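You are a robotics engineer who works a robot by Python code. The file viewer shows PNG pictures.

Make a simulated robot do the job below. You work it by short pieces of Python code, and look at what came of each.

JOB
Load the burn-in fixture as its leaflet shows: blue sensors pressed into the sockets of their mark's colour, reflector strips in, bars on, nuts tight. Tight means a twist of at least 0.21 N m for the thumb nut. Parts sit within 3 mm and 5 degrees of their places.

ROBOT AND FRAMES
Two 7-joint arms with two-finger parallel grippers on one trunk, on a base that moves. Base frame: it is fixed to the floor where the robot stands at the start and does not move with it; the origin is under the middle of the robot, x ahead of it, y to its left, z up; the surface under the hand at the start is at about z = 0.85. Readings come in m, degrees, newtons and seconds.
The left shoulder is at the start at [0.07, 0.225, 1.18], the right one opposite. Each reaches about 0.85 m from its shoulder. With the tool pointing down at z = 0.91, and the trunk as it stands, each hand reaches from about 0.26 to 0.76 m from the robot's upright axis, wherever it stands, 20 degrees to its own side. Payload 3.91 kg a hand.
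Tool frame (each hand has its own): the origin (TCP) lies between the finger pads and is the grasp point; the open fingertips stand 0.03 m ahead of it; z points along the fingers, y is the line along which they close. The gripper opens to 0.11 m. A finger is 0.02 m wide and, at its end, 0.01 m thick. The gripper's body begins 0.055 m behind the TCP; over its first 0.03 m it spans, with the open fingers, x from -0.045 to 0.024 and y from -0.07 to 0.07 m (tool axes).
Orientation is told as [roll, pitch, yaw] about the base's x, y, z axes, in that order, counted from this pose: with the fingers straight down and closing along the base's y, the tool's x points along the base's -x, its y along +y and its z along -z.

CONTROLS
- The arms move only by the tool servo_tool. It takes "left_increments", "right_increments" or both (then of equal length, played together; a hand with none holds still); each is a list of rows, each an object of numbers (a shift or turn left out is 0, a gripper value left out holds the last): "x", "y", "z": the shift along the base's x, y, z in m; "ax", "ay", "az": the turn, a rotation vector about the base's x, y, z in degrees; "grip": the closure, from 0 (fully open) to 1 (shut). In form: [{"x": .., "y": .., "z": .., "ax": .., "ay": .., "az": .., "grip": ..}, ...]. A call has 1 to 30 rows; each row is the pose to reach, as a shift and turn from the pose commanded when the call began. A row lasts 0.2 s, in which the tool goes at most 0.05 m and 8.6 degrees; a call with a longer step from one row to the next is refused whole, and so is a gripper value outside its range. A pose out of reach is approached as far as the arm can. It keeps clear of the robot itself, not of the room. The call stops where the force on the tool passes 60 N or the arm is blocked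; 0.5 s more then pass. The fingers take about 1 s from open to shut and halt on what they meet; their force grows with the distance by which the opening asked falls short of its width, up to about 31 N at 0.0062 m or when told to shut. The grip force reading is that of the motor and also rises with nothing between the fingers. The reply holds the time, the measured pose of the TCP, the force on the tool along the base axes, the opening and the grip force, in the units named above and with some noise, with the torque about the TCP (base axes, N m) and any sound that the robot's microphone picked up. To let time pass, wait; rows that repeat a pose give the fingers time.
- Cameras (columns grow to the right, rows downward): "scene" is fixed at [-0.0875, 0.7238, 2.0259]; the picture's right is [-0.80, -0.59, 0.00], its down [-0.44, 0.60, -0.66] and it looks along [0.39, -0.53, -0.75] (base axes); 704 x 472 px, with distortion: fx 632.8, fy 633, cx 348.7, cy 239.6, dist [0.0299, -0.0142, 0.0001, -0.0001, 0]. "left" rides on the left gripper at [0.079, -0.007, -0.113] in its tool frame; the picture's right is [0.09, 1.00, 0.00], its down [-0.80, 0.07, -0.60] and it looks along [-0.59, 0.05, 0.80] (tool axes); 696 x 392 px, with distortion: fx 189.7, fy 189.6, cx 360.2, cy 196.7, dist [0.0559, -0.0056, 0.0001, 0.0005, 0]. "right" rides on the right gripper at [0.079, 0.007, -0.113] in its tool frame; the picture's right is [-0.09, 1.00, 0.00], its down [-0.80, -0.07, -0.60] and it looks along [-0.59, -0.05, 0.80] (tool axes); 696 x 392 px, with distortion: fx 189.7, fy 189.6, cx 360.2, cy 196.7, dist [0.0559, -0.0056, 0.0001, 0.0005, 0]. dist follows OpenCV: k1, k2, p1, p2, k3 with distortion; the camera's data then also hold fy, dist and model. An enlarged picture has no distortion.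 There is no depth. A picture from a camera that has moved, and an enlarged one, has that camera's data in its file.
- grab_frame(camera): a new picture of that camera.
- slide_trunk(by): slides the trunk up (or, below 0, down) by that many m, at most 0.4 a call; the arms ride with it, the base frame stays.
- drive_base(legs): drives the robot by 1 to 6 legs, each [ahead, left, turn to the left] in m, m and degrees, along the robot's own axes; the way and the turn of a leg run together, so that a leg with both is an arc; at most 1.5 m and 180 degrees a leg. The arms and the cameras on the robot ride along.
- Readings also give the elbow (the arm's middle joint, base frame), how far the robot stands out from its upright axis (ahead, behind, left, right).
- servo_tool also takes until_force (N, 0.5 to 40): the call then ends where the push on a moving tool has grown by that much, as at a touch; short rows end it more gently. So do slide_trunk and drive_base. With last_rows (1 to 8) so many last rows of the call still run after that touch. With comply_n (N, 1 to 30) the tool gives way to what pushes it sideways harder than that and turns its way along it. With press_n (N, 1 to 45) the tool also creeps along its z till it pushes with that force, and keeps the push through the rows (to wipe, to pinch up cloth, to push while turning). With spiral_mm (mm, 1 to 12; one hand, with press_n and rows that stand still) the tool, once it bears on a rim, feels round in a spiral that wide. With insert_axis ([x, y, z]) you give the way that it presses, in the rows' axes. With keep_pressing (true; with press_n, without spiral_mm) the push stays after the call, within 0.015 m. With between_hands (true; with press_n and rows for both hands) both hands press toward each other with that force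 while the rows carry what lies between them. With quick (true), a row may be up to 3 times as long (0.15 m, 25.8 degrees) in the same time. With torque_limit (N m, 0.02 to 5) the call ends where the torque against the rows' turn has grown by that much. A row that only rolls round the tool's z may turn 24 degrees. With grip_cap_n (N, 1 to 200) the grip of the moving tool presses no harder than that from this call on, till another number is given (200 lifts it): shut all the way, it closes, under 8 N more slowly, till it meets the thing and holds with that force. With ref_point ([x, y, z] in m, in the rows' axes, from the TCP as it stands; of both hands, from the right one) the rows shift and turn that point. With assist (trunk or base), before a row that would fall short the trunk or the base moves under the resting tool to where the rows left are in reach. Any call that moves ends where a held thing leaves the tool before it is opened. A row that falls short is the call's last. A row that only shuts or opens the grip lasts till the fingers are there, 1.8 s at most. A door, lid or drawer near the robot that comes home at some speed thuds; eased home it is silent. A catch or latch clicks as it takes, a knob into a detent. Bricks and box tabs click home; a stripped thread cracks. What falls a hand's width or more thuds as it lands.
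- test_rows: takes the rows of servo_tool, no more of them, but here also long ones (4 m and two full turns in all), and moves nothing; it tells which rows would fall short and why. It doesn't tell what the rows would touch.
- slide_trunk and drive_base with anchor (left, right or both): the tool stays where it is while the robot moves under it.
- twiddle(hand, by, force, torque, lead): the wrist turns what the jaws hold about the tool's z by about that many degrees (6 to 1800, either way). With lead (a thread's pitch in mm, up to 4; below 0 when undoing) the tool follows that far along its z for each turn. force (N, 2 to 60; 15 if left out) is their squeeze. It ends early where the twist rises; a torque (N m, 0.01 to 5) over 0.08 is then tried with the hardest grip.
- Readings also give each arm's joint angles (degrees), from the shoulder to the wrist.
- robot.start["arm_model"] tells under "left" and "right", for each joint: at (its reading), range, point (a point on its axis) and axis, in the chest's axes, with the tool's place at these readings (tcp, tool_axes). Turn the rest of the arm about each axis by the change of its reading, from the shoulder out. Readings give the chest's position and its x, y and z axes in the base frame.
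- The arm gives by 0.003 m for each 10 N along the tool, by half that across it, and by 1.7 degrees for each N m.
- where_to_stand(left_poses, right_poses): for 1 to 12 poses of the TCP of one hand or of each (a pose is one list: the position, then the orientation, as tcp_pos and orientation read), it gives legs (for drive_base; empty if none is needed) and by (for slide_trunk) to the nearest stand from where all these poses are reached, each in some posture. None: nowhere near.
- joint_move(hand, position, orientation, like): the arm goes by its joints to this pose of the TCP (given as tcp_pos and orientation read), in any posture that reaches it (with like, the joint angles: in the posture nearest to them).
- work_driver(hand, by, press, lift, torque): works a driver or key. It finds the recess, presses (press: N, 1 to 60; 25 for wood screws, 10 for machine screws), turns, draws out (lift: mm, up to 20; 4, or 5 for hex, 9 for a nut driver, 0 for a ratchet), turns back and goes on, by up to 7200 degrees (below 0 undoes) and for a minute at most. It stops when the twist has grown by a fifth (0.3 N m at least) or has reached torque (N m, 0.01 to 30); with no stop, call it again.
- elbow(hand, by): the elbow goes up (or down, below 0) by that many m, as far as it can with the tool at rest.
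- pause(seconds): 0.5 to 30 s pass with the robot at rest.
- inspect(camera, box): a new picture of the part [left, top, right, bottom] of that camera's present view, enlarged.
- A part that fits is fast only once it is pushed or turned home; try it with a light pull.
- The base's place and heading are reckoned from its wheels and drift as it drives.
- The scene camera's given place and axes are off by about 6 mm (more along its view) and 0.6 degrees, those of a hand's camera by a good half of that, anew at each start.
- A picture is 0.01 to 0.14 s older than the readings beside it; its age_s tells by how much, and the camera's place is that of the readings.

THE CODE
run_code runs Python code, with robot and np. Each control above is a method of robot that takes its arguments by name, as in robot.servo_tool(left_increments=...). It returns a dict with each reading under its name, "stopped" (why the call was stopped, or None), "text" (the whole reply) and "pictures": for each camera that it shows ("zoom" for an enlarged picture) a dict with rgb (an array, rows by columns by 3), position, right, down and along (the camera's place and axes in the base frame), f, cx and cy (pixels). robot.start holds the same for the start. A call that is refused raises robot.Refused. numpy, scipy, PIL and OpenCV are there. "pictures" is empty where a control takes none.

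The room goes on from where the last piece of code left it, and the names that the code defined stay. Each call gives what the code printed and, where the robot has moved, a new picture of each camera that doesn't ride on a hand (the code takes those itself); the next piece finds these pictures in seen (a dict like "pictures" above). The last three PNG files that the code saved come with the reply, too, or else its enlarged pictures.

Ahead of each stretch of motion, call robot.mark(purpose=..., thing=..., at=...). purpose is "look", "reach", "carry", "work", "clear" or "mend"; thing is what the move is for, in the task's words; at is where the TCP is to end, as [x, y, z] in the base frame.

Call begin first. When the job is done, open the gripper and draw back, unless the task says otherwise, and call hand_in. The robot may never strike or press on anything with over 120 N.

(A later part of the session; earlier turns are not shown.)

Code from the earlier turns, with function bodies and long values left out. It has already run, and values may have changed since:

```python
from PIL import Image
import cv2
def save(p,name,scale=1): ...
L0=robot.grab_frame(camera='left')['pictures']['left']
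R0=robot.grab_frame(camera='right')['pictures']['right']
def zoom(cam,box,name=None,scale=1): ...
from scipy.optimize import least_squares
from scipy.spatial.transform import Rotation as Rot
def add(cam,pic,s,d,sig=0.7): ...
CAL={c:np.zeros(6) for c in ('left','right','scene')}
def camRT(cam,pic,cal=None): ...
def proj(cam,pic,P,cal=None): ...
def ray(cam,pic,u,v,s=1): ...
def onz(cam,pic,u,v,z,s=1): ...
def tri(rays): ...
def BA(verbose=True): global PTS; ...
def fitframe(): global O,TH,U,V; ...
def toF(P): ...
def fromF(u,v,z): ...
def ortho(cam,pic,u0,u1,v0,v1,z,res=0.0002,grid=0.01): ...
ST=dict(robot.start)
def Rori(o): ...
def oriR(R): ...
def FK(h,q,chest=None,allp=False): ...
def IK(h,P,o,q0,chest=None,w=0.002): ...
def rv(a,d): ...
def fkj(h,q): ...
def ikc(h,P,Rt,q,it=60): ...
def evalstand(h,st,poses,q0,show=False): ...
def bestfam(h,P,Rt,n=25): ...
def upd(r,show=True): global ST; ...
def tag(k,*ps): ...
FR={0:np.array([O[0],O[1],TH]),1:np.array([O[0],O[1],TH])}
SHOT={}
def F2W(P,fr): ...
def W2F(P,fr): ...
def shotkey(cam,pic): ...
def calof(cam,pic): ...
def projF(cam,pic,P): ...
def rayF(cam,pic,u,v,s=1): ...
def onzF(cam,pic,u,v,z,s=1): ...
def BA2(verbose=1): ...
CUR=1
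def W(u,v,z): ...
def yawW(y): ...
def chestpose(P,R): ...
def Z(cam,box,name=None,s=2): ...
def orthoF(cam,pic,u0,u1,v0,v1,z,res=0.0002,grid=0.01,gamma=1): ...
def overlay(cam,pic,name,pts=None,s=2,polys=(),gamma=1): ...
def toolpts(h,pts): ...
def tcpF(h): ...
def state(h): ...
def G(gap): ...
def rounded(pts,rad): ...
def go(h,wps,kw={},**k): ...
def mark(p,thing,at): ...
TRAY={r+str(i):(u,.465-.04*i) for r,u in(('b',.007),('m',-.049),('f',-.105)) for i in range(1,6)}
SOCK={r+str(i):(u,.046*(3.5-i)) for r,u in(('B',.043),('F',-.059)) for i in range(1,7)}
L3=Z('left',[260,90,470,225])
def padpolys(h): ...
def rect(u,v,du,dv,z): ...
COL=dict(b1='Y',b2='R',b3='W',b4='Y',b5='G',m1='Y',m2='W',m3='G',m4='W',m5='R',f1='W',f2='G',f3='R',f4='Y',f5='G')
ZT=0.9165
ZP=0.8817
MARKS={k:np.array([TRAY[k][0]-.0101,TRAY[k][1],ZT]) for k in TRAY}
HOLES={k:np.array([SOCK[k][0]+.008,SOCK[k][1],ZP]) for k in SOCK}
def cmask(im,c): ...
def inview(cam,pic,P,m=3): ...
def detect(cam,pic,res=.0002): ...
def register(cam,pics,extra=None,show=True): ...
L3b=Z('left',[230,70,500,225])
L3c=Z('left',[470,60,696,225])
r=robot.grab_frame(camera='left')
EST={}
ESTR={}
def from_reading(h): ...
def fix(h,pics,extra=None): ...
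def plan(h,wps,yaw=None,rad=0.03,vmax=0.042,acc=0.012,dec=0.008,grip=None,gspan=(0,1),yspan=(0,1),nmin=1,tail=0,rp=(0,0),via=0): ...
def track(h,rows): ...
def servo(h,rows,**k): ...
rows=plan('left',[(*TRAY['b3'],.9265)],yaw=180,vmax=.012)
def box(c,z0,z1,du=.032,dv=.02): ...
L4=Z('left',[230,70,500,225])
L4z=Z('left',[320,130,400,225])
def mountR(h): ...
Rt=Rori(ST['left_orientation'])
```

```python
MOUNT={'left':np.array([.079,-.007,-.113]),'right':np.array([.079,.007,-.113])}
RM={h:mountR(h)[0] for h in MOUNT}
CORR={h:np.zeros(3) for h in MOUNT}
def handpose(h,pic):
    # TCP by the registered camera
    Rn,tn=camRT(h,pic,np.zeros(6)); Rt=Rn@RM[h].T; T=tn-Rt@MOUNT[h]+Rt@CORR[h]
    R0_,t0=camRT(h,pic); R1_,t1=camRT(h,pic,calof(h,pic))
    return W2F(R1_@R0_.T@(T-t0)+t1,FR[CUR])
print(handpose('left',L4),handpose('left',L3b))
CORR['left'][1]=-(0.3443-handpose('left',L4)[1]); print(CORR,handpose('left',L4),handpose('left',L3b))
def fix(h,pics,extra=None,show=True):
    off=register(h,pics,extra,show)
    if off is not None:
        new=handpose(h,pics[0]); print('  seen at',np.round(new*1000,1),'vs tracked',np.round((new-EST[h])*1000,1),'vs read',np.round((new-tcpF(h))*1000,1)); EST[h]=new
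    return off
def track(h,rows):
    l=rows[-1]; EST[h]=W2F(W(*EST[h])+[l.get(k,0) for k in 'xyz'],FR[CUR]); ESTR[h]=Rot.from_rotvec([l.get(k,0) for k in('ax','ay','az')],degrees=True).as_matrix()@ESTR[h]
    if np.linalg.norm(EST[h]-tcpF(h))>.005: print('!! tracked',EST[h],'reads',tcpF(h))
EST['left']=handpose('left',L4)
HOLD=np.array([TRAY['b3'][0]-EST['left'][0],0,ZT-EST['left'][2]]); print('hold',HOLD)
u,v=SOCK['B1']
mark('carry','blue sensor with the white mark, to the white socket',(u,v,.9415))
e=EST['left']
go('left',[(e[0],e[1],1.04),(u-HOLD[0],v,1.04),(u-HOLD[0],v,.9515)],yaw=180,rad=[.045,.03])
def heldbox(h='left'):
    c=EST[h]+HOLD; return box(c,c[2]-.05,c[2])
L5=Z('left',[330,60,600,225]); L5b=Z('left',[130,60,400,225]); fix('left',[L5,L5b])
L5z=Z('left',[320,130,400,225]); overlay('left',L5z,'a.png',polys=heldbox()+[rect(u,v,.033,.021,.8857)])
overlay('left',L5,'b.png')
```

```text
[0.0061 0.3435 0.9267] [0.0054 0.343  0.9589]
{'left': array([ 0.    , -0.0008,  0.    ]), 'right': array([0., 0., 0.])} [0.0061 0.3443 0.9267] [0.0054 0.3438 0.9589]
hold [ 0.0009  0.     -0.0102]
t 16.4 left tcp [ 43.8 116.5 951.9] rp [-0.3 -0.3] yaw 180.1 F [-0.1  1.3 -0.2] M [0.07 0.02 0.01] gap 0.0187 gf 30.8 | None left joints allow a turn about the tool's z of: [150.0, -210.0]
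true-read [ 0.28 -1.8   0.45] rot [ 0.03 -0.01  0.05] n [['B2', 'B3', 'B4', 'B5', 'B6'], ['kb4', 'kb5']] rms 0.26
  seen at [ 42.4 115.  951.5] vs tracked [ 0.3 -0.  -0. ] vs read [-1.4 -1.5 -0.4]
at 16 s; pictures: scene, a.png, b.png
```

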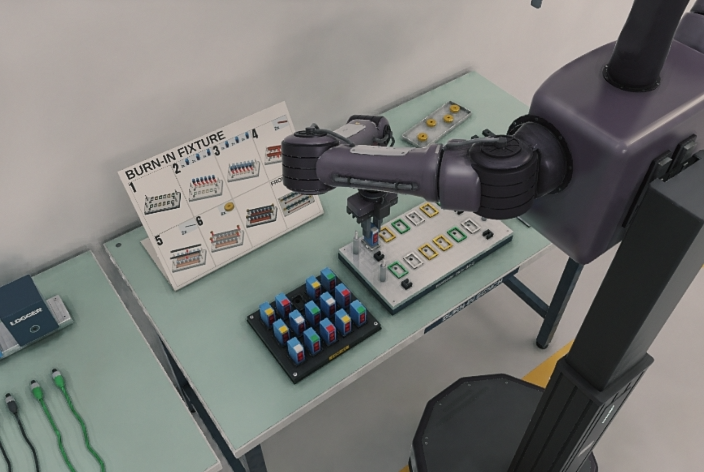

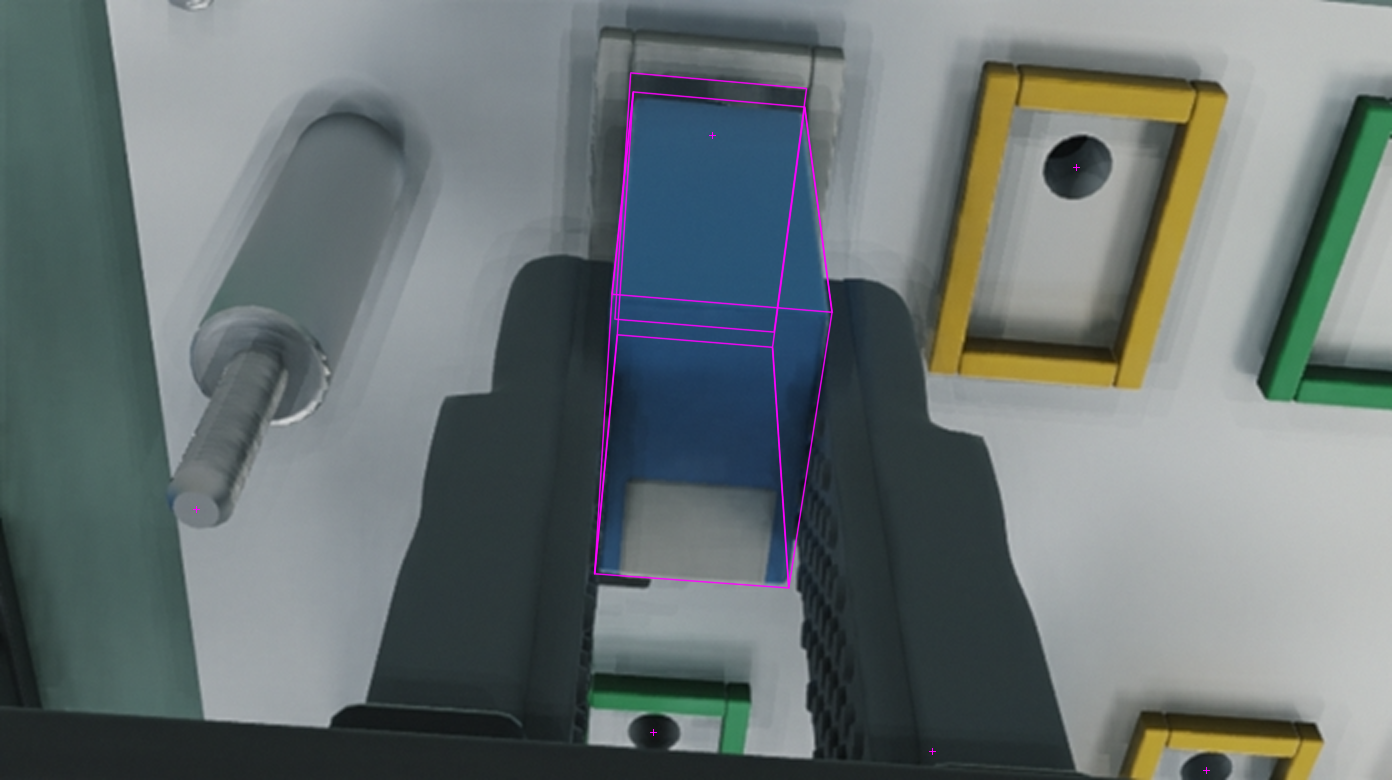

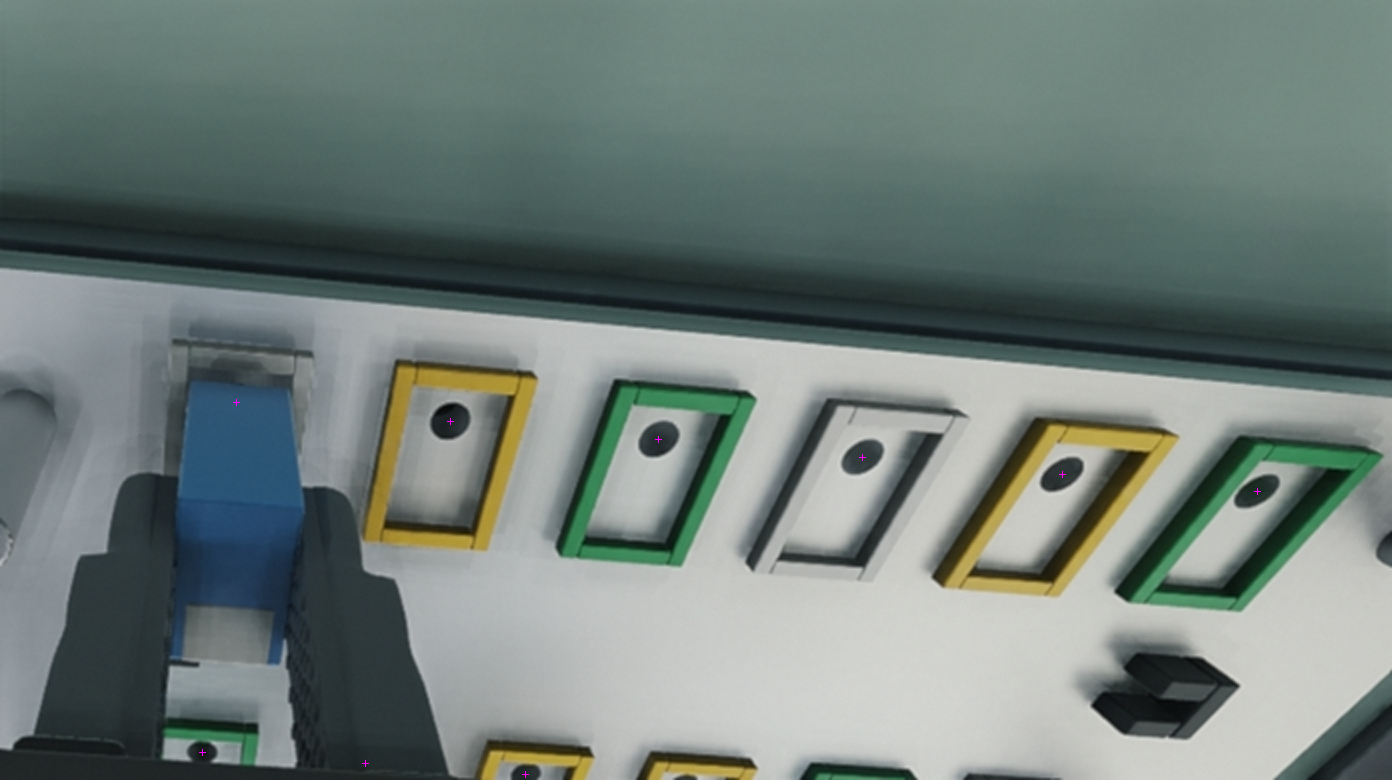

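```python
def handrot(h,pic):
    Rn,tn=camRT(h,pic,np.zeros(6)); R0_,t0=camRT(h,pic); R1_,t1=camRT(h,pic,calof(h,pic)); return R1_@R0_.T@Rn@RM[h].T
print(oriR(handrot('left',L5)),oriR(handrot('left',L4)),yawW(180))
mark('work','press the blue sensor into the white socket',(u,v,.9415))
ESTR['left']=handrot('left',L5)
go('left',[(u-HOLD[0]+.0002,v,.9412)],yaw=180,vmax=.003,tail=1,kw=dict(until_force=8))
def lookfix(h='left'):
    a=Z(h,[330,60,600,225]); b=Z(h,[130,60,400,225]); fix(h,[a,b]); return a,b
lookfix()
L5z=Z('left',[320,130,400,225]); overlay('left',L5z,'a.png',polys=heldbox(),gamma=.7)
Z('scene',[345,205,405,265],'b.png',1.5)
```

```text
[ -0.2303  -0.3137 162.2396] [  0.2142  -0.1125 162.2554] 162.24473416618758
t 17.9 left tcp [ 42.7 116.3 947.1] rp [ 0.1 -0.3] yaw 180.0 F [-1.4 -0.2 -3.1] M [-0.04  0.06  0.02] gap 0.0187 gf 31.0 | stopped in row 5 (left hand): the force on the tool changed by as much as was asked; the commanded pose now lies on the row's line, as far along as the tool got left joints allow a turn about the tool's z of: [150.0, -210.0] stopped in row 5 (left hand): the force on the tool changed by as much as was asked; the commanded pose now lies on the row's line, as far along as the tool got
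true-read [-0.79 -1.61 -0.3 ] rot [ 0.07 -0.02  0.09] n [['B2', 'B3', 'B4', 'B5', 'B6'], ['kb4', 'kb5']] rms 0.27
  seen at [ 42.3 115.5 945.7] vs tracked [-0.4 -0.8 -1.4] vs read [-0.4 -0.8 -1.4]
at 18 s; pictures: scene, a.png, b.png
```

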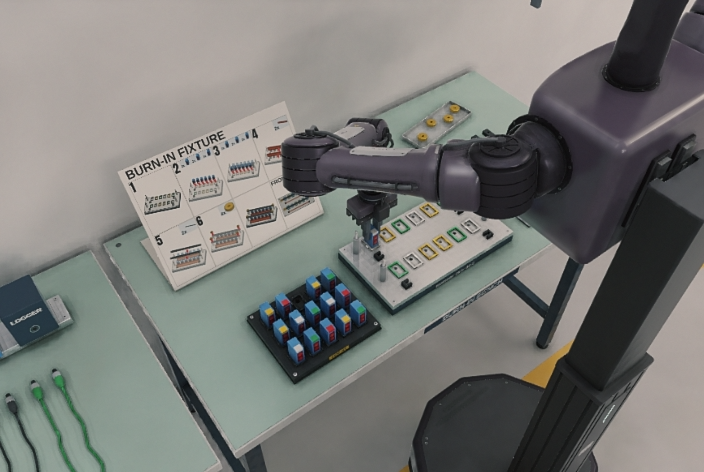

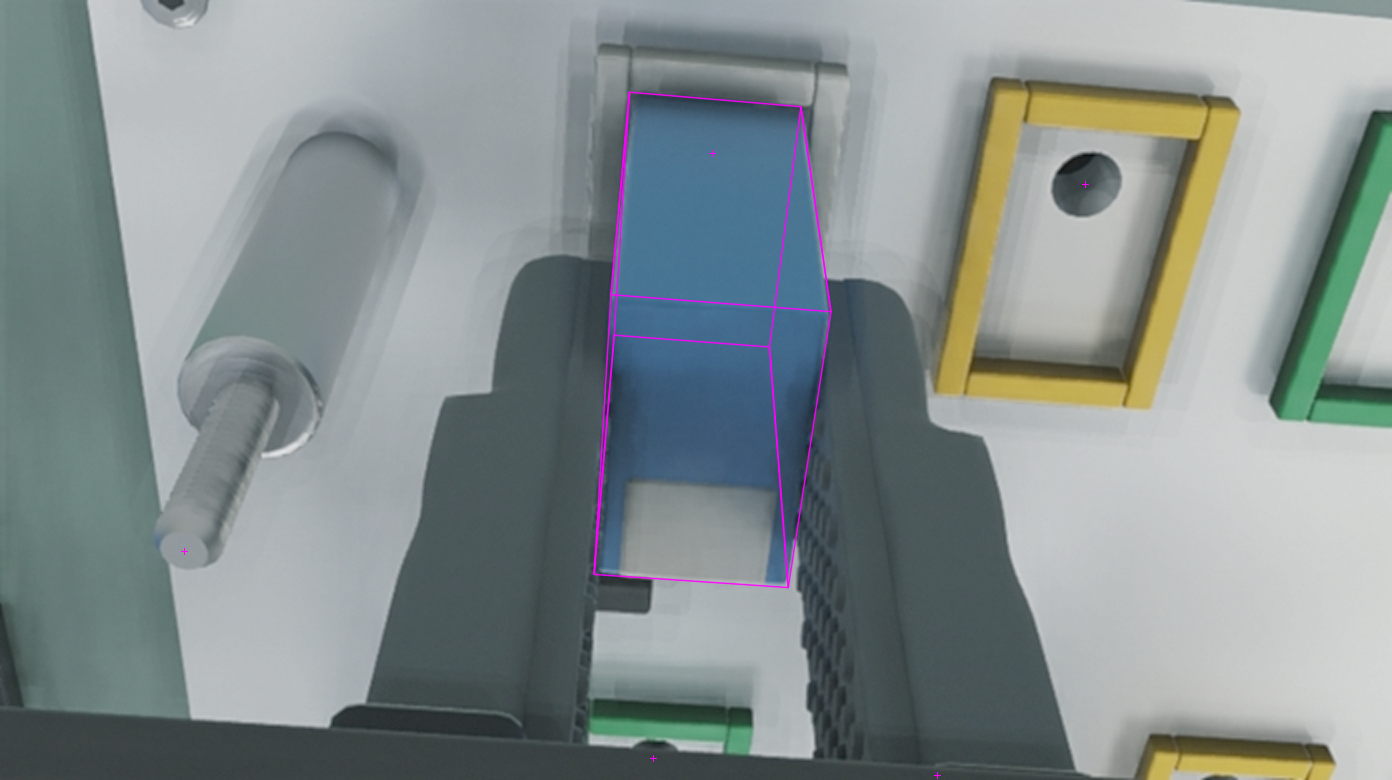

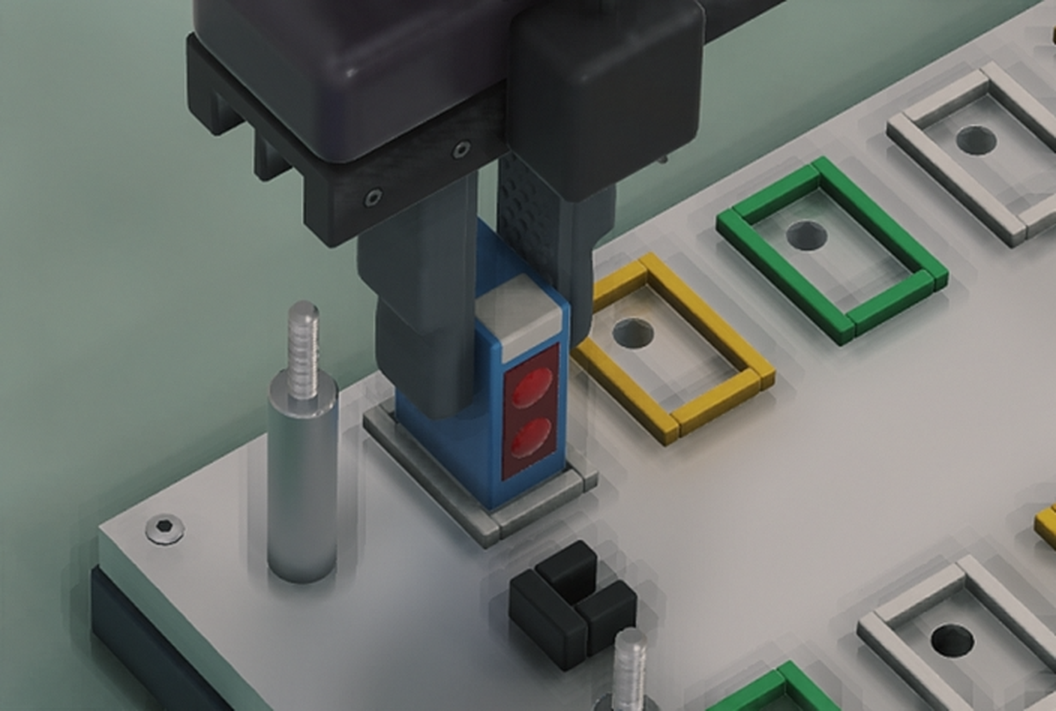

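```python
servo('left',[dict(z=0)]*5,press_n=20)
lookfix()
L5z=Z('left',[320,130,400,225]); overlay('left',L5z,'a.png',polys=heldbox(),gamma=.7)
Z('scene',[345,205,405,265],'b.png',1.5)
```

```text
t 19.1 left tcp [ 43.5 115.4 942. ] rp [-0.2 -0.1] yaw 179.9 F [-4.7  2.4 18.9] M [0.19 0.13 0.01] gap 0.0187 gf 31.3 | None left joints allow a turn about the tool's z of: [150.0, -220.0] heard: snap
true-read [-0.75 -1.51  0.09] rot [ 0.08 -0.01 -0.08] n [['B2', 'B3', 'B4', 'B5', 'B6'], ['kb4', 'kb5']] rms 0.34
  seen at [ 42.  114.9 941.7] vs tracked [-1.5 -0.4 -0.3] vs read [-1.5 -0.4 -0.3]
at 19 s; pictures: scene, a.png, b.png
```

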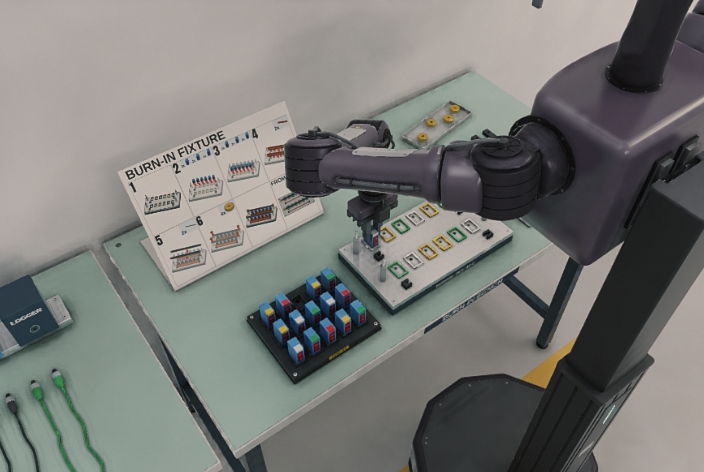

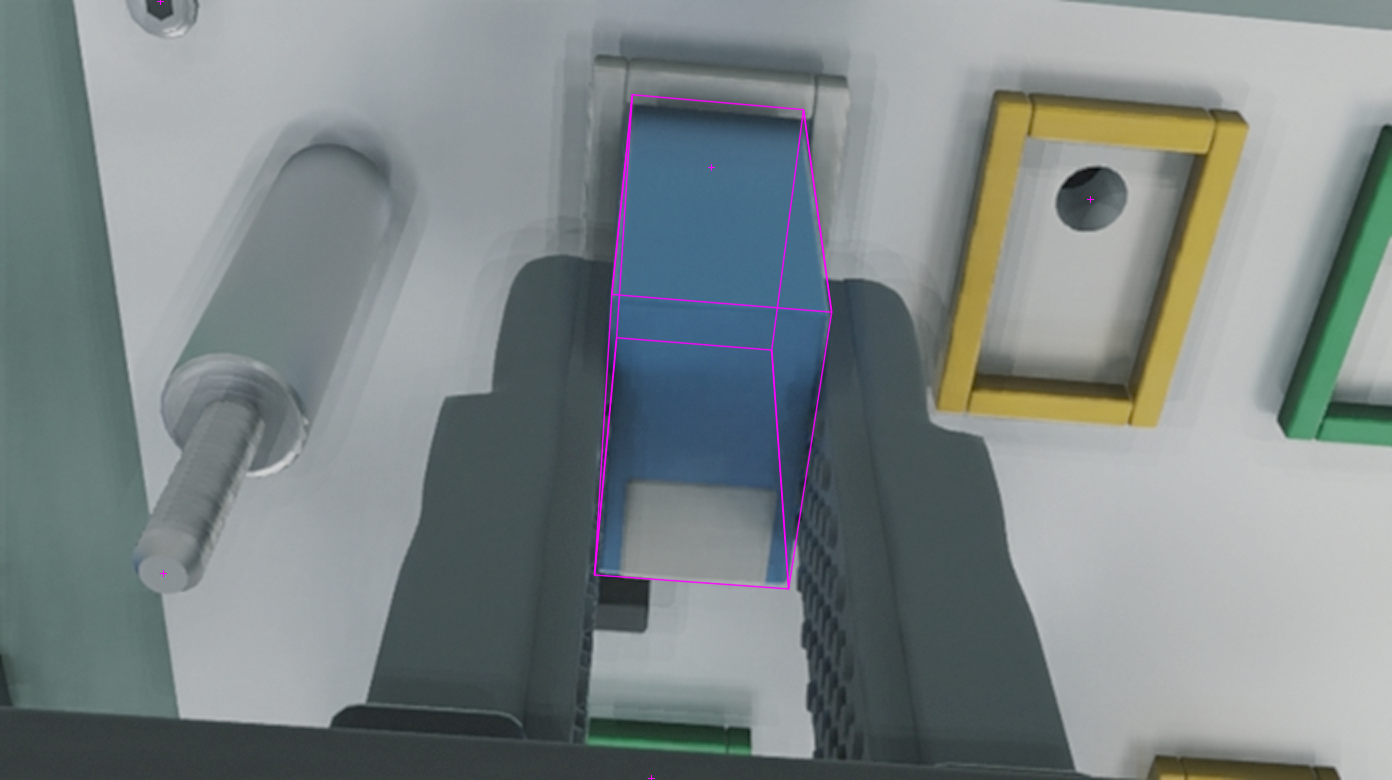

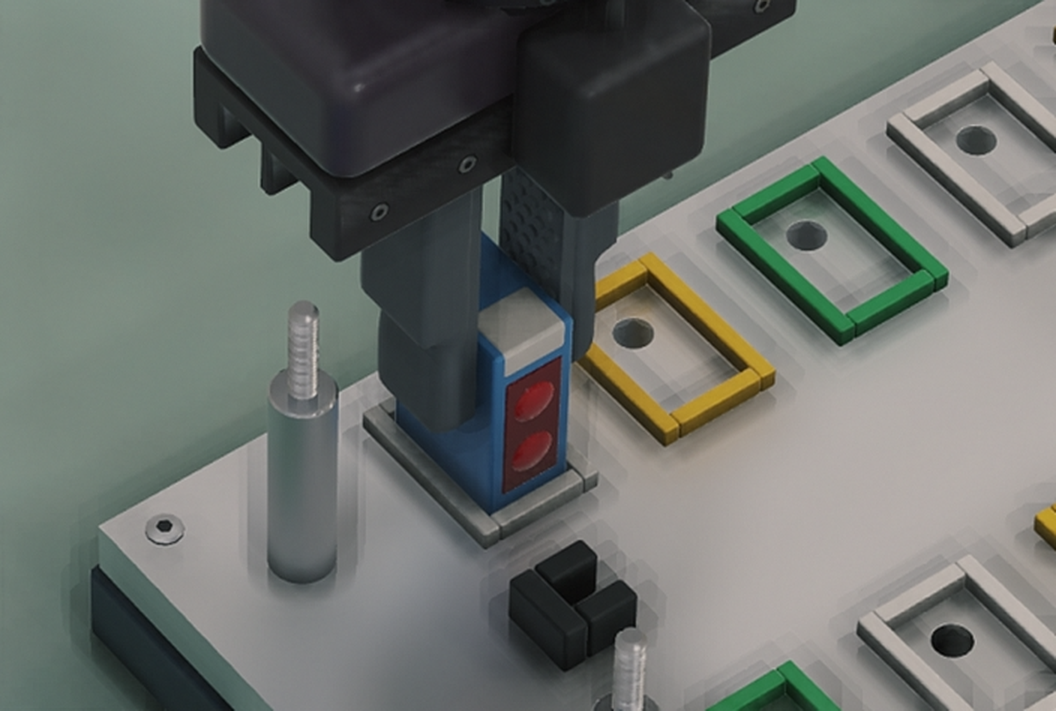

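```python
servo('left',[dict(z=.0015),dict(z=.003)])
F=ST['left_force'][2]; d=(F+4)*.0003
if d>0: servo('left',[dict(z=d/2),dict(z=d)])
lookfix()
```

```text
t 19.6 left tcp [ 43.6 115.3 942. ] rp [-0.2 -0.2] yaw 179.9 F [-4.3  1.3 14.2] M [0.16 0.08 0.02] gap 0.0187 gf 31.5 | None left joints allow a turn about the tool's z of: [150.0, -220.0]
t 20.3 left tcp [ 43.8 115.6 942. ] rp [ 0.  -0.1] yaw 180.0 F [-1.9 -1.4 -2.1] M [ 0.04  0.12 -0.01] gap 0.0187 gf 30.9 | None left joints allow a turn about the tool's z of: [150.0, -220.0]
!! tracked [0.042  0.1149 0.9502] reads [0.0438 0.1156 0.942 ]
true-read [ 0.3  -2.17 -0.36] rot [-0.03  0.   -0.04] n [['B2', 'B3', 'B4', 'B5', 'B6'], ['kb4', 'kb5']] rms 0.28
  seen at [ 42.2 115.  941.8] vs tracked [ 0.2  0.1 -8.4] vs read [-1.6 -0.5 -0.2]
at 20 s; pictures: scene, 075_zoom.png, 076_zoom.png
```

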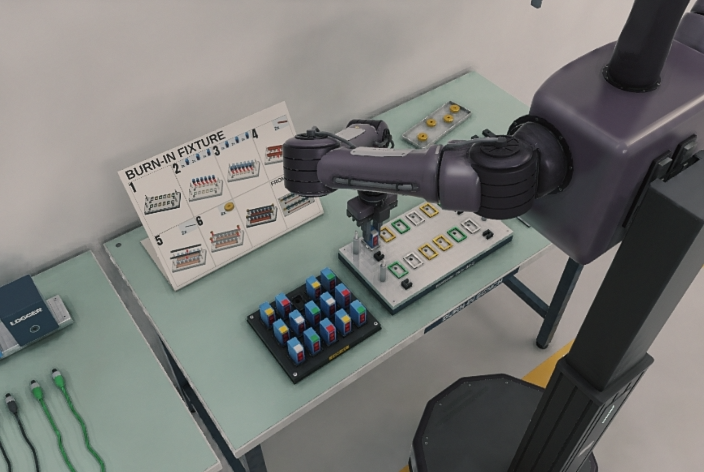

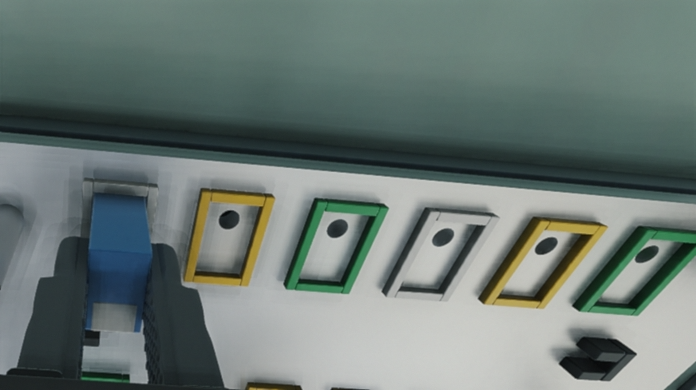

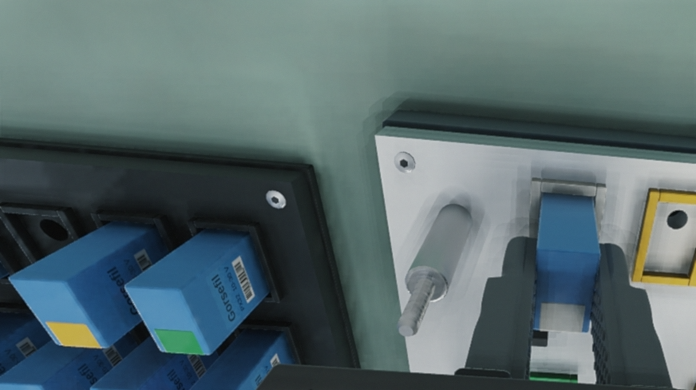

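```python
CN=dict(W='white',Y='yellow',G='green')
SCOL=dict(zip(['B%d'%i for i in range(1,7)]+['F%d'%i for i in range(1,7)],'WYGWYGGWYYGW'))
def seat_marks(t,s):
    MARKS.pop(t,None); HOLES.pop(s,None); COL[s]=COL[t]; MARKS[s]=np.array([SOCK[s][0]-.0101,SOCK[s][1],.9315])
def state(h):
    o=np.array(ST[h+'_orientation']); f=W2F(np.array(ST[h+'_force'])+[FR[CUR][0],FR[CUR][1],0],FR[CUR]); m=W2F(np.array(ST[h+'_moment'])+[FR[CUR][0],FR[CUR][1],0],FR[CUR])
    snd=[l for l in ST['text'].split('\n') if not any(l.startswith(x) for x in('time','left_','right_','trunk t','robot x','stands out','chest ','left joints allow','right joints allow'))]
    return 't %.1f %s tcp %s rp %s yaw %.1f F %s M %s gap %.4f gf %.1f | %s'%(ST['time'],h,np.round(tcpF(h)*1000,1),o[:2],(o[2]-np.degrees(FR[CUR][2])+90)%360-90,np.round(f,1),np.round(m,2),ST[h+'_finger_gap'],ST[h+'_grasp_force'],' '.join(snd))
def see(h='left',boxes=([330,60,600,225],[130,60,400,225])):
    ps=[Z(h,b) for b in boxes]; off=register(h,ps,show=False)
    assert off is not None
    n=sum(len(detect(h,p)) for p in ps); P=handpose(h,ps[0]); R=handrot(h,ps[0])
    print('   seen',np.round(P*1000,1),'vs tracked',np.round((P-EST[h])*1000,1),'ori',np.round(oriR(R)-[0,0,yawW(0)],2),'n',n)
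    return P,R,n
def pick(t):
    global HOLD
    h='left'; u,v=TRAY[t]; e=EST[h].copy()
    mark('clear','seated blue sensor',(e[0],e[1],1.0))
    servo(h,[dict(grip=G(.029))])
    mark('reach','blue sensor with the %s mark'%CN[COL[t]],(u,v,.9265))
    rows=plan(h,[(e[0],e[1],1.008),(u,v,1.008),(u,v,.9265)],yaw=180,rad=[.03,.04],dec=.005)
    r=servo(h,rows); assert not r['stopped'] and np.linalg.norm(ST['left_force'])<4
    MARKS.pop(t,None)
    P,R,n=see(h); assert n>=2 and np.abs(P-EST[h]).max()<.0025
    EST[h]=P; ESTR[h]=R
    row=dict(grip=1.0)
    if abs(P[1]-v)>.0006:
        d=W(P[0],v,P[2])-W(*P); row.update(x=float(d[0]),y=float(d[1]))
    servo(h,[row]); assert .017<ST['left_finger_gap']<.0205
    P,R,n=see(h); EST[h]=P; ESTR[h]=R
    ax=W2F(W(*P)+R[:,2]*.035,FR[CUR])     # the tool's axis at the sensor's middle
    HOLD=np.array([u-ax[0],0,ZT-P[2]]); print('   hold',np.round(HOLD*1000,1))
def carry(t,s):
    h='left'; u,v=SOCK[s]; e=EST[h].copy(); assert COL[t]==SCOL[s]
    mark('carry','blue sensor with the %s mark, to a %s socket'%(CN[COL[t]],CN[COL[t]]),(u,v,.9415))
    r=go(h,[(e[0],e[1],1.04),(u-HOLD[0],v,1.04),(u-HOLD[0],v,.9445-HOLD[2])],yaw=180,rad=[.045,.035],dec=.006); assert not r['stopped'] and np.linalg.norm(ST['left_force'])<4
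    HOLES.pop(s,None)
    P,R,n=see(h); assert n>=2 and np.abs(P-EST[h]).max()<.0025
    EST[h]=P; ESTR[h]=R
def press(t,s):
    h='left'; u,v=SOCK[s]; P=EST[h].copy()
    b=W2F(W(*P)+ESTR[h][:,2]*.062,FR[CUR]); err=np.array([u-HOLD[0]-b[0],v-b[1]]); print('   foot off',np.round(err*1000,2))
    mark('work','press the blue sensor into its socket and try it with a light pull',(u,v,.9415))
    if np.abs(err).max()>.0005: go(h,[(u-HOLD[0],v,.9385-HOLD[2])],yaw=180,vmax=.004,nmin=2)
    e=EST[h].copy()
    r=servo(h,[dict(z=0)]*6,press_n=20); snap='snap' in r['text']
    EST[h]=e; P,R,n=see(h); top=P[2]+HOLD[2]; print('   top at',round(top*1000,1),'snap',snap)
    assert snap and top<.9328
    d=(ST['left_force'][2]+4.5)*.0004
    r=upd(robot.servo_tool(left_increments=[dict(z=d*.4),dict(z=d*.8),dict(z=d)]),False); print(state(h))
    P2,R,n=see(h); assert P2[2]-P[2]<.0008 and ST['left_force'][2]<-1.5
    EST[h]=np.array([e[0],e[1],P2[2]-ST['left_force'][2]*.0003])
    seat_marks(t,s)
seat_marks('b3','B1'); EST['left']=np.array([.0423,.1151,.9425])
pick('b4'); carry('b4','B2')
L5z=Z('left',[320,130,400,225]); overlay('left',L5z,'a.png',polys=heldbox()+[rect(*SOCK['B2'],.033,.021,.8857)],gamma=.7)
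press('b4','B2')
```

```text
t 21.7 left tcp [ 44.3 116.9 942.1] rp [ 0.  -0.2] yaw 180.0 F [-0.5  0.4  0.2] M [0.   0.02 0.01] gap 0.0287 gf 0.0 | 
t 25.2 left tcp [  7.9 306.1 926.2] rp [0.3 0.1] yaw 180.2 F [ 0.8 -0.3  1.1] M [ 0.03 -0.02 -0.01] gap 0.0287 gf 0.0 | 
   seen [  6.8 305.7 925.9] vs tracked [-0.2  0.7 -0.6] ori [  0.36   0.19 179.99] n 2
t 25.9 left tcp [  8.5 306.  926.4] rp [0.4 0.1] yaw 180.1 F [0.1 0.3 0.8] M [ 0.01  0.01 -0.02] gap 0.0193 gf 31.2 | 
   seen [  7.2 305.6 925.9] vs tracked [ 0.4  0.6 -0. ] ori [  0.35   0.23 179.98] n 3
   hold [-0.3  0.  -9.4]
t 29.2 left tcp [ 44.1  68.4 955.4] rp [ 0.1 -0.1] yaw 180.1 F [-0.2  0.6 -0.2] M [-0.02  0.02  0.  ] gap 0.0193 gf 30.4 | 
   seen [ 43.2  68.2 953.7] vs tracked [-0.2 -0.8 -0.2] ori [  0.06   0.   179.99] n 7
   foot off [0.15 0.86]
t 30.1 left tcp [ 44.6  68.4 949.7] rp [-0.1  0. ] yaw 180.1 F [0.3 1.1 1.9] M [ 0.06 -0.01  0.02] gap 0.0193 gf 31.0 | 
t 31.4 left tcp [ 43.4  70.  941.8] rp [-0.2  0. ] yaw 180.1 F [-4.2  2.9 18.6] M [0.12 0.09 0.01] gap 0.0193 gf 31.2 | heard: snap
   seen [ 43.6  68.7 941.1] vs tracked [ 0.3 -0.3 -6.8] ori [ -0.17   0.11 179.97] n 5
   top at 931.7 snap True
t 32.2 left tcp [ 43.7  70.1 941.9] rp [-0.2 -0.3] yaw 180.0 F [-1.2  0.2 -3.4] M [-0.03  0.1   0.01] gap 0.0193 gf 30.6 | 
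   seen [ 43.9  69.  941.2] vs tracked [ 0.6  0.  -6.7] ori [ -0.01  -0.23 179.96] n 5
at 32 s; pictures: scene, a.png
```

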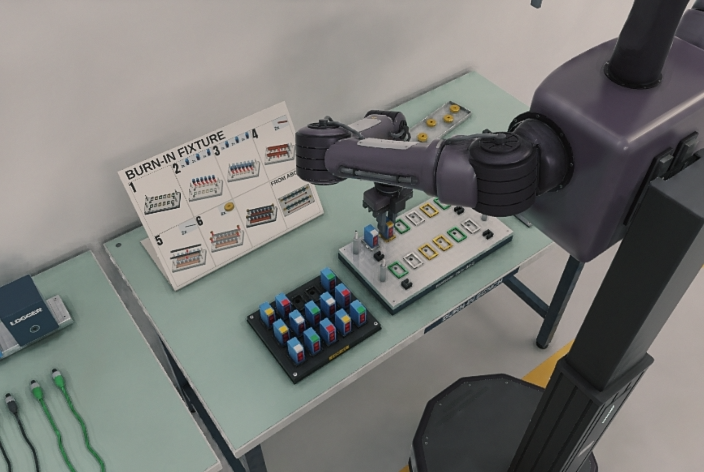

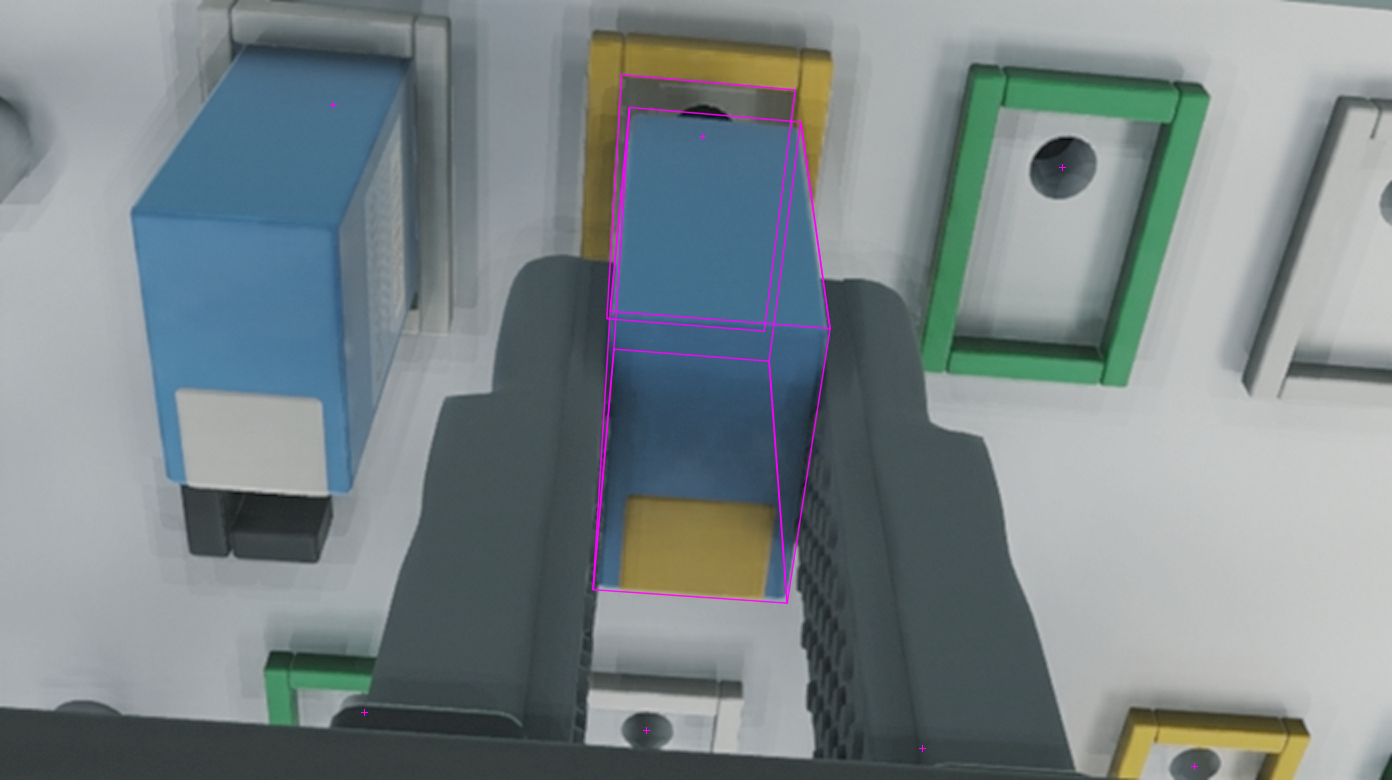

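```python
SEEN={}
def blend(h,P,R,gp=.6,gr=.3):
    SEEN[h]=(P,R); EST[h]=EST[h]+gp*(P-EST[h]); ESTR[h]=Rot.from_rotvec(gr*Rot.from_matrix(R@ESTR[h].T).as_rotvec()).as_matrix()@ESTR[h]
BX=([330,60,600,225],[130,60,400,225],[500,70,696,225])
def pick(t):
    global HOLD
    h='left'; u,v=TRAY[t]; e=EST[h].copy()
    mark('clear','seated blue sensor',(e[0],e[1],1.0))
    servo(h,[dict(grip=G(.029))])
    mark('reach','blue sensor with the %s mark'%CN[COL[t]],(u,v,.9265))
    rows=plan(h,[(e[0],e[1],1.008),(u,v,1.008),(u,v,.9265)],yaw=180,rad=[.03,.04],dec=.005)
    r=servo(h,rows+[dict(rows[-1],grip=1.0)]); assert not r['stopped'] and np.linalg.norm(ST['left_force'])<7
    MARKS.pop(t,None); assert .017<ST['left_finger_gap']<.0205
    P,R,n=see(h,BX); assert n>=2 and np.abs(P-EST[h]).max()<.0025
    blend(h,P,R,.4)
    ax=W2F(W(*P)+R[:,2]*.035,FR[CUR])
    HOLD=np.array([u-ax[0],0,ZT-P[2]]); print('   hold',np.round(HOLD*1000,1))
def carry(t,s):
    h='left'; u,v=SOCK[s]; e=EST[h].copy(); assert COL[t]==SCOL[s]
    mark('carry','blue sensor with the %s mark, to a %s socket'%(CN[COL[t]],CN[COL[t]]),(u,v,.9415))
    r=go(h,[(e[0],e[1],1.04),(u-HOLD[0],v,1.04),(u-HOLD[0],v,.9445-HOLD[2])],yaw=180,rad=[.045,.035],dec=.006); assert not r['stopped'] and np.linalg.norm(ST['left_force'])<4
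    HOLES.pop(s,None)
    P,R,n=see(h); assert n>=2 and np.abs(P-EST[h]).max()<.0025
    blend(h,P,R,.6)
def press(t,s):
    h='left'; u,v=SOCK[s]; P,R=SEEN[h]
    b=W2F(W(*P)+R[:,2]*.062,FR[CUR]); err=np.array([u-HOLD[0]-b[0],v-b[1]]); print('   foot off',np.round(err*1000,2))
    mark('work','press the blue sensor into its socket and try it with a light pull',(u,v,.9415))
    if np.abs(err).max()>.0006: go(h,[(EST[h][0]+err[0],EST[h][1]+err[1],.9395-HOLD[2])],yaw=180,vmax=.004,nmin=2)
    e=EST[h].copy()
    r=servo(h,[dict(z=0)]*6,press_n=20); snap='snap' in r['text']
    EST[h]=e; P,R,n=see(h); top=P[2]+HOLD[2]; print('   top at',round(top*1000,1),'snap',snap)
    assert snap and top<.9328
    d=(ST['left_force'][2]+5)*.0004
    r=upd(robot.servo_tool(left_increments=[dict(z=d*.4),dict(z=d*.8),dict(z=d)]),False); print(state(h))
    P2,R,n=see(h); assert P2[2]-P[2]<.0008 and ST['left_force'][2]<-1.5
    EST[h]=np.array([e[0],e[1],P2[2]-ST['left_force'][2]*.0003])
    seat_marks(t,s)
def load(t,s): print('==',t,s); pick(t); carry(t,s); press(t,s)
load('b5','B3'); load('m4','B4')
save(robot.grab_frame(camera='left')['pictures']['left'],'a.png',1.5)
```

```text
== b5 B3
t 33.8 left tcp [ 44.3  70.8 942.1] rp [-0.2 -0.3] yaw 180.1 F [ 0.1 -0.4  0.6] M [-0.01 -0.03 -0.01] gap 0.0290 gf 0.1 | 
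t 38.0 left tcp [  7.8 266.2 925.9] rp [-0.1 -0.2] yaw 180.1 F [0.1 0.6 0.4] M [-0.01  0.03  0.  ] gap 0.0189 gf 30.8 | 
   seen [  6.1 266.4 925.6] vs tracked [-0.9  1.4 -0.9] ori [ -0.01  -0.15 179.96] n 3
   hold [ 1.   0.  -9.1]
t 41.9 left tcp [ 43.8  24.3 953.6] rp [0.1 0. ] yaw 180.0 F [ 0.4  0.2 -0.5] M [-0.   -0.02 -0.02] gap 0.0189 gf 31.2 | 
   seen [ 42.2  23.2 953.8] vs tracked [0.2 0.2 0.3] ori [ -0.04   0.01 179.97] n 8
   foot off [-0.2  -0.22]
t 43.4 left tcp [ 42.7  23.9 940.8] rp [-0.1 -0.1] yaw 180.1 F [-3.3  1.4 17.5] M [0.07 0.17 0.02] gap 0.0189 gf 31.2 | heard: snap
   seen [ 41.7  22.9 940.8] vs tracked [ -0.4  -0.2 -12.9] ori [ -0.1   -0.03 180.1 ] n 4
   top at 931.8 snap True
t 44.1 left tcp [ 42.8  24.  940.8] rp [-0.1 -0.2] yaw 180.0 F [-1.9 -1.1 -3.3] M [-0.1   0.15 -0.04] gap 0.0189 gf 30.4 | 
   seen [ 41.9  23.  940.8] vs tracked [ -0.2  -0.1 -12.9] ori [ -0.02  -0.14 180.06] n 4
== m4 B4
t 45.3 left tcp [ 42.   24.8 943.3] rp [ 0.2 -0.3] yaw 180.0 F [0.2 0.2 0.1] M [ 0.01 -0.02  0.  ] gap 0.0288 gf 0.0 | 
t 50.1 left tcp [-47.  305.2 928.2] rp [-0.3  0. ] yaw 180.1 F [-0.1 -1.   0.2] M [ 0.03  0.01 -0.01] gap 0.0187 gf 31.3 | 
   seen [-49.1 305.5 927.2] vs tracked [-0.1  0.5  0.7] ori [ -0.26   0.08 180.02] n 10
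   hold [  0.    0.  -10.7]
t 54.0 left tcp [ 43.8 -23.  955.5] rp [0.2 0.1] yaw 180.0 F [ 0.4  0.1 -0.7] M [-0.02 -0.02  0.02] gap 0.0187 gf 31.4 | 
   seen [ 43.6 -24.7 955.4] vs tracked [ 0.6 -1.7  0.1] ori [  0.15   0.01 179.97] n 9
   foot off [-0.65  1.88]
t 54.8 left tcp [ 43.1 -21.6 950.3] rp [0.1 0.2] yaw 180.1 F [ 1.7 -0.6  1.6] M [-0.01 -0.08  0.  ] gap 0.0187 gf 31.1 | 
t 56.1 left tcp [ 43.4 -21.2 942.5] rp [0.  0.2] yaw 180.1 F [ 0.3  2.5 19.2] M [ 0.15  0.04 -0.01] gap 0.0187 gf 30.7 | heard: snap
   seen [ 42.8 -23.2 942.1] vs tracked [ 0.1 -1.  -8.1] ori [ -0.23   0.32 180.05] n 4
   top at 931.4 snap True
t 56.9 left tcp [ 43.7 -21.  942.5] rp [0. 0.] yaw 180.1 F [ 1.4 -1.1 -6. ] M [-0.08 -0.05  0.03] gap 0.0187 gf 30.6 | 
   seen [ 43.1 -23.  942.1] vs tracked [ 0.3 -0.8 -8.1] ori [ -0.03   0.04 180.12] n 4
at 57 s; pictures: scene, a.png
```

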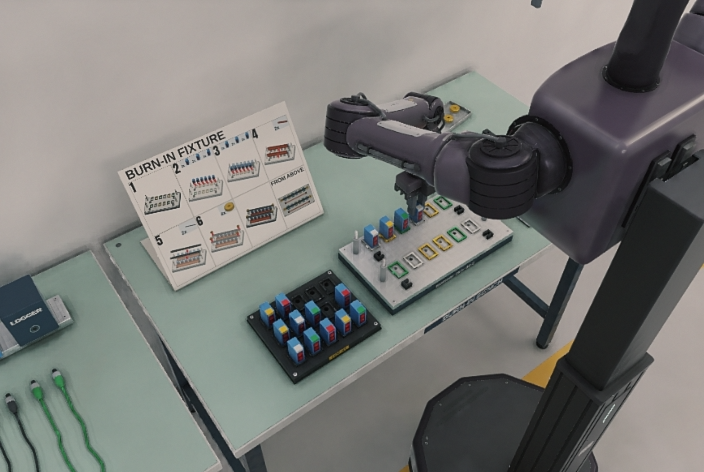

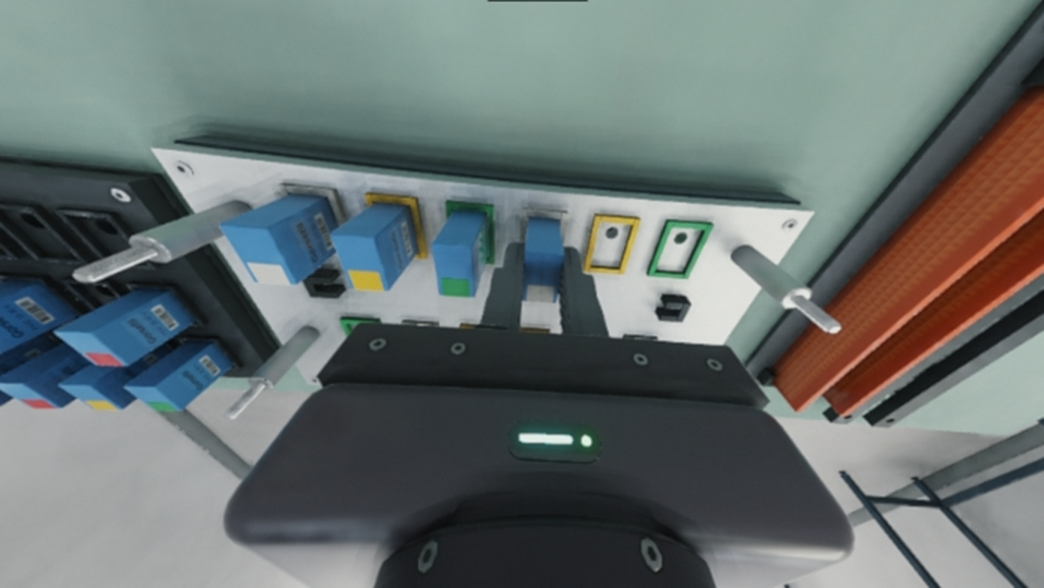

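```python
d=W(0,-.095,0)-W(0,0,0)
print(robot.test_rows(left_increments=[dict(z=.1),dict(x=d[0],y=d[1],z=.1),dict(x=d[0],y=d[1],z=-.008)])['text'], ST['left_joint angles'])
load('f4','B5'); print(ST['left_joint angles'])
load('f5','B6'); print(ST['left_joint angles'])
save(robot.grab_frame(camera='left')['pictures']['left'],'a.png',1.5)
```

```text
every row is in reach [78.2, 14.0, -111.6, 85.1, -64.6, -9.6, -18.8]
== f4 B5
t 59.1 left tcp [ 42.4 -20.3 943.2] rp [0. 0.] yaw 180.1 F [0.1 0.3 0.3] M [ 0.02 -0.02  0.  ] gap 0.0288 gf 0.1 | 
t 64.0 left tcp [-106.1  307.8  927.4] rp [0.2 0. ] yaw 180.1 F [-0.6  0.  -0.6] M [-0.04  0.01 -0.01] gap 0.0188 gf 30.6 | 
   seen [-106.4  306.9  926.2] vs tracked [-1.4  1.9 -0.3] ori [  0.21  -0.02 180.08] n 9
   hold [ 1.4  0.  -9.7]
t 68.3 left tcp [ 41.8 -68.9 955.7] rp [0.1 0. ] yaw 180.1 F [ 0.8 -0.5 -0.5] M [0.   0.   0.03] gap 0.0188 gf 31.1 | 
   seen [ 41.5 -69.6 954.5] vs tracked [-0.  -0.6  0.3] ori [ -0.05   0.02 179.94] n 9
   foot off [0.02 0.51]
t 69.8 left tcp [ 42.4 -67.8 941.8] rp [-0.2 -0.1] yaw 180.1 F [-2.4  2.9 17.4] M [0.14 0.06 0.02] gap 0.0188 gf 31.2 | heard: snap
   seen [ 41.3 -69.3 940.6] vs tracked [ -0.2   0.  -13.8] ori [ -0.24   0.09 179.97] n 4
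   top at 930.9 snap True
t 70.5 left tcp [ 42.8 -67.8 942. ] rp [-0.3 -0.4] yaw 180.0 F [-2.3  0.5 -6.1] M [0.08 0.21 0.02] gap 0.0188 gf 30.9 | 
   seen [ 41.8 -69.2 940.8] vs tracked [  0.2   0.2 -13.6] ori [ -0.16  -0.18 179.98] n 4
[79.2, 4.5, -114.5, 78.3, -63.3, -5.5, -15.1]
== f5 B6
t 72.3 left tcp [ 42.5 -66.3 941.8] rp [ 0.  -0.2] yaw 180.1 F [ 0.2 -0.5  0.1] M [ 0.01  0.03 -0.04] gap 0.0292 gf 0.1 | 
t 77.3 left tcp [-102.5  269.2  927.2] rp [ 0.1 -0.2] yaw 180.2 F [-0.6 -0.1  0.5] M [-0.   -0.02  0.  ] gap 0.0191 gf 30.6 | 
   seen [-104.7  266.9  926.6] vs tracked [0.3 1.9 0.1] ori [  0.08  -0.23 180.12] n 10
   hold [ -0.2   0.  -10.1]
t 82.2 left tcp [  45.7 -113.6  954.8] rp [ 0.  -0.2] yaw 180.1 F [-0.2 -0.5 -1.3] M [ 0.02 -0.02  0.01] gap 0.0191 gf 31.2 | 
   seen [  44.2 -114.6  954.8] vs tracked [1.  0.4 0.3] ori [ -0.03  -0.24 179.94] n 5
   foot off [-0.7  -0.48]
t 82.9 left tcp [  44.5 -114.   950.7] rp [-0.1 -0.2] yaw 180.1 F [-0.4  0.2 -0.2] M [ 0.06 -0.02  0.02] gap 0.0191 gf 31.3 | 
t 84.2 left tcp [  43.3 -113.6  941.2] rp [-0.4  0. ] yaw 180.1 F [-2.7  3.3 17.3] M [ 0.16  0.12 -0.02] gap 0.0191 gf 31.2 | heard: snap
   seen [  41.7 -115.   940.2] vs tracked [-1.4  0.2 -9.3] ori [ -0.48   0.09 179.8 ] n 4
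   top at 930.2 snap True
t 85.0 left tcp [  43.5 -113.5  941.3] rp [-0.3 -0.2] yaw 180.1 F [-2.1  0.6 -3.5] M [0.01 0.07 0.  ] gap 0.0191 gf 30.5 | 
   seen [  42.  -114.9  940.2] vs tracked [-1.1  0.3 -9.4] ori [ -0.47  -0.12 179.81] n 4
[79.2, -4.7, -115.9, 70.3, -63.2, -2.1, -13.0]
at 85 s; pictures: scene, a.png
```

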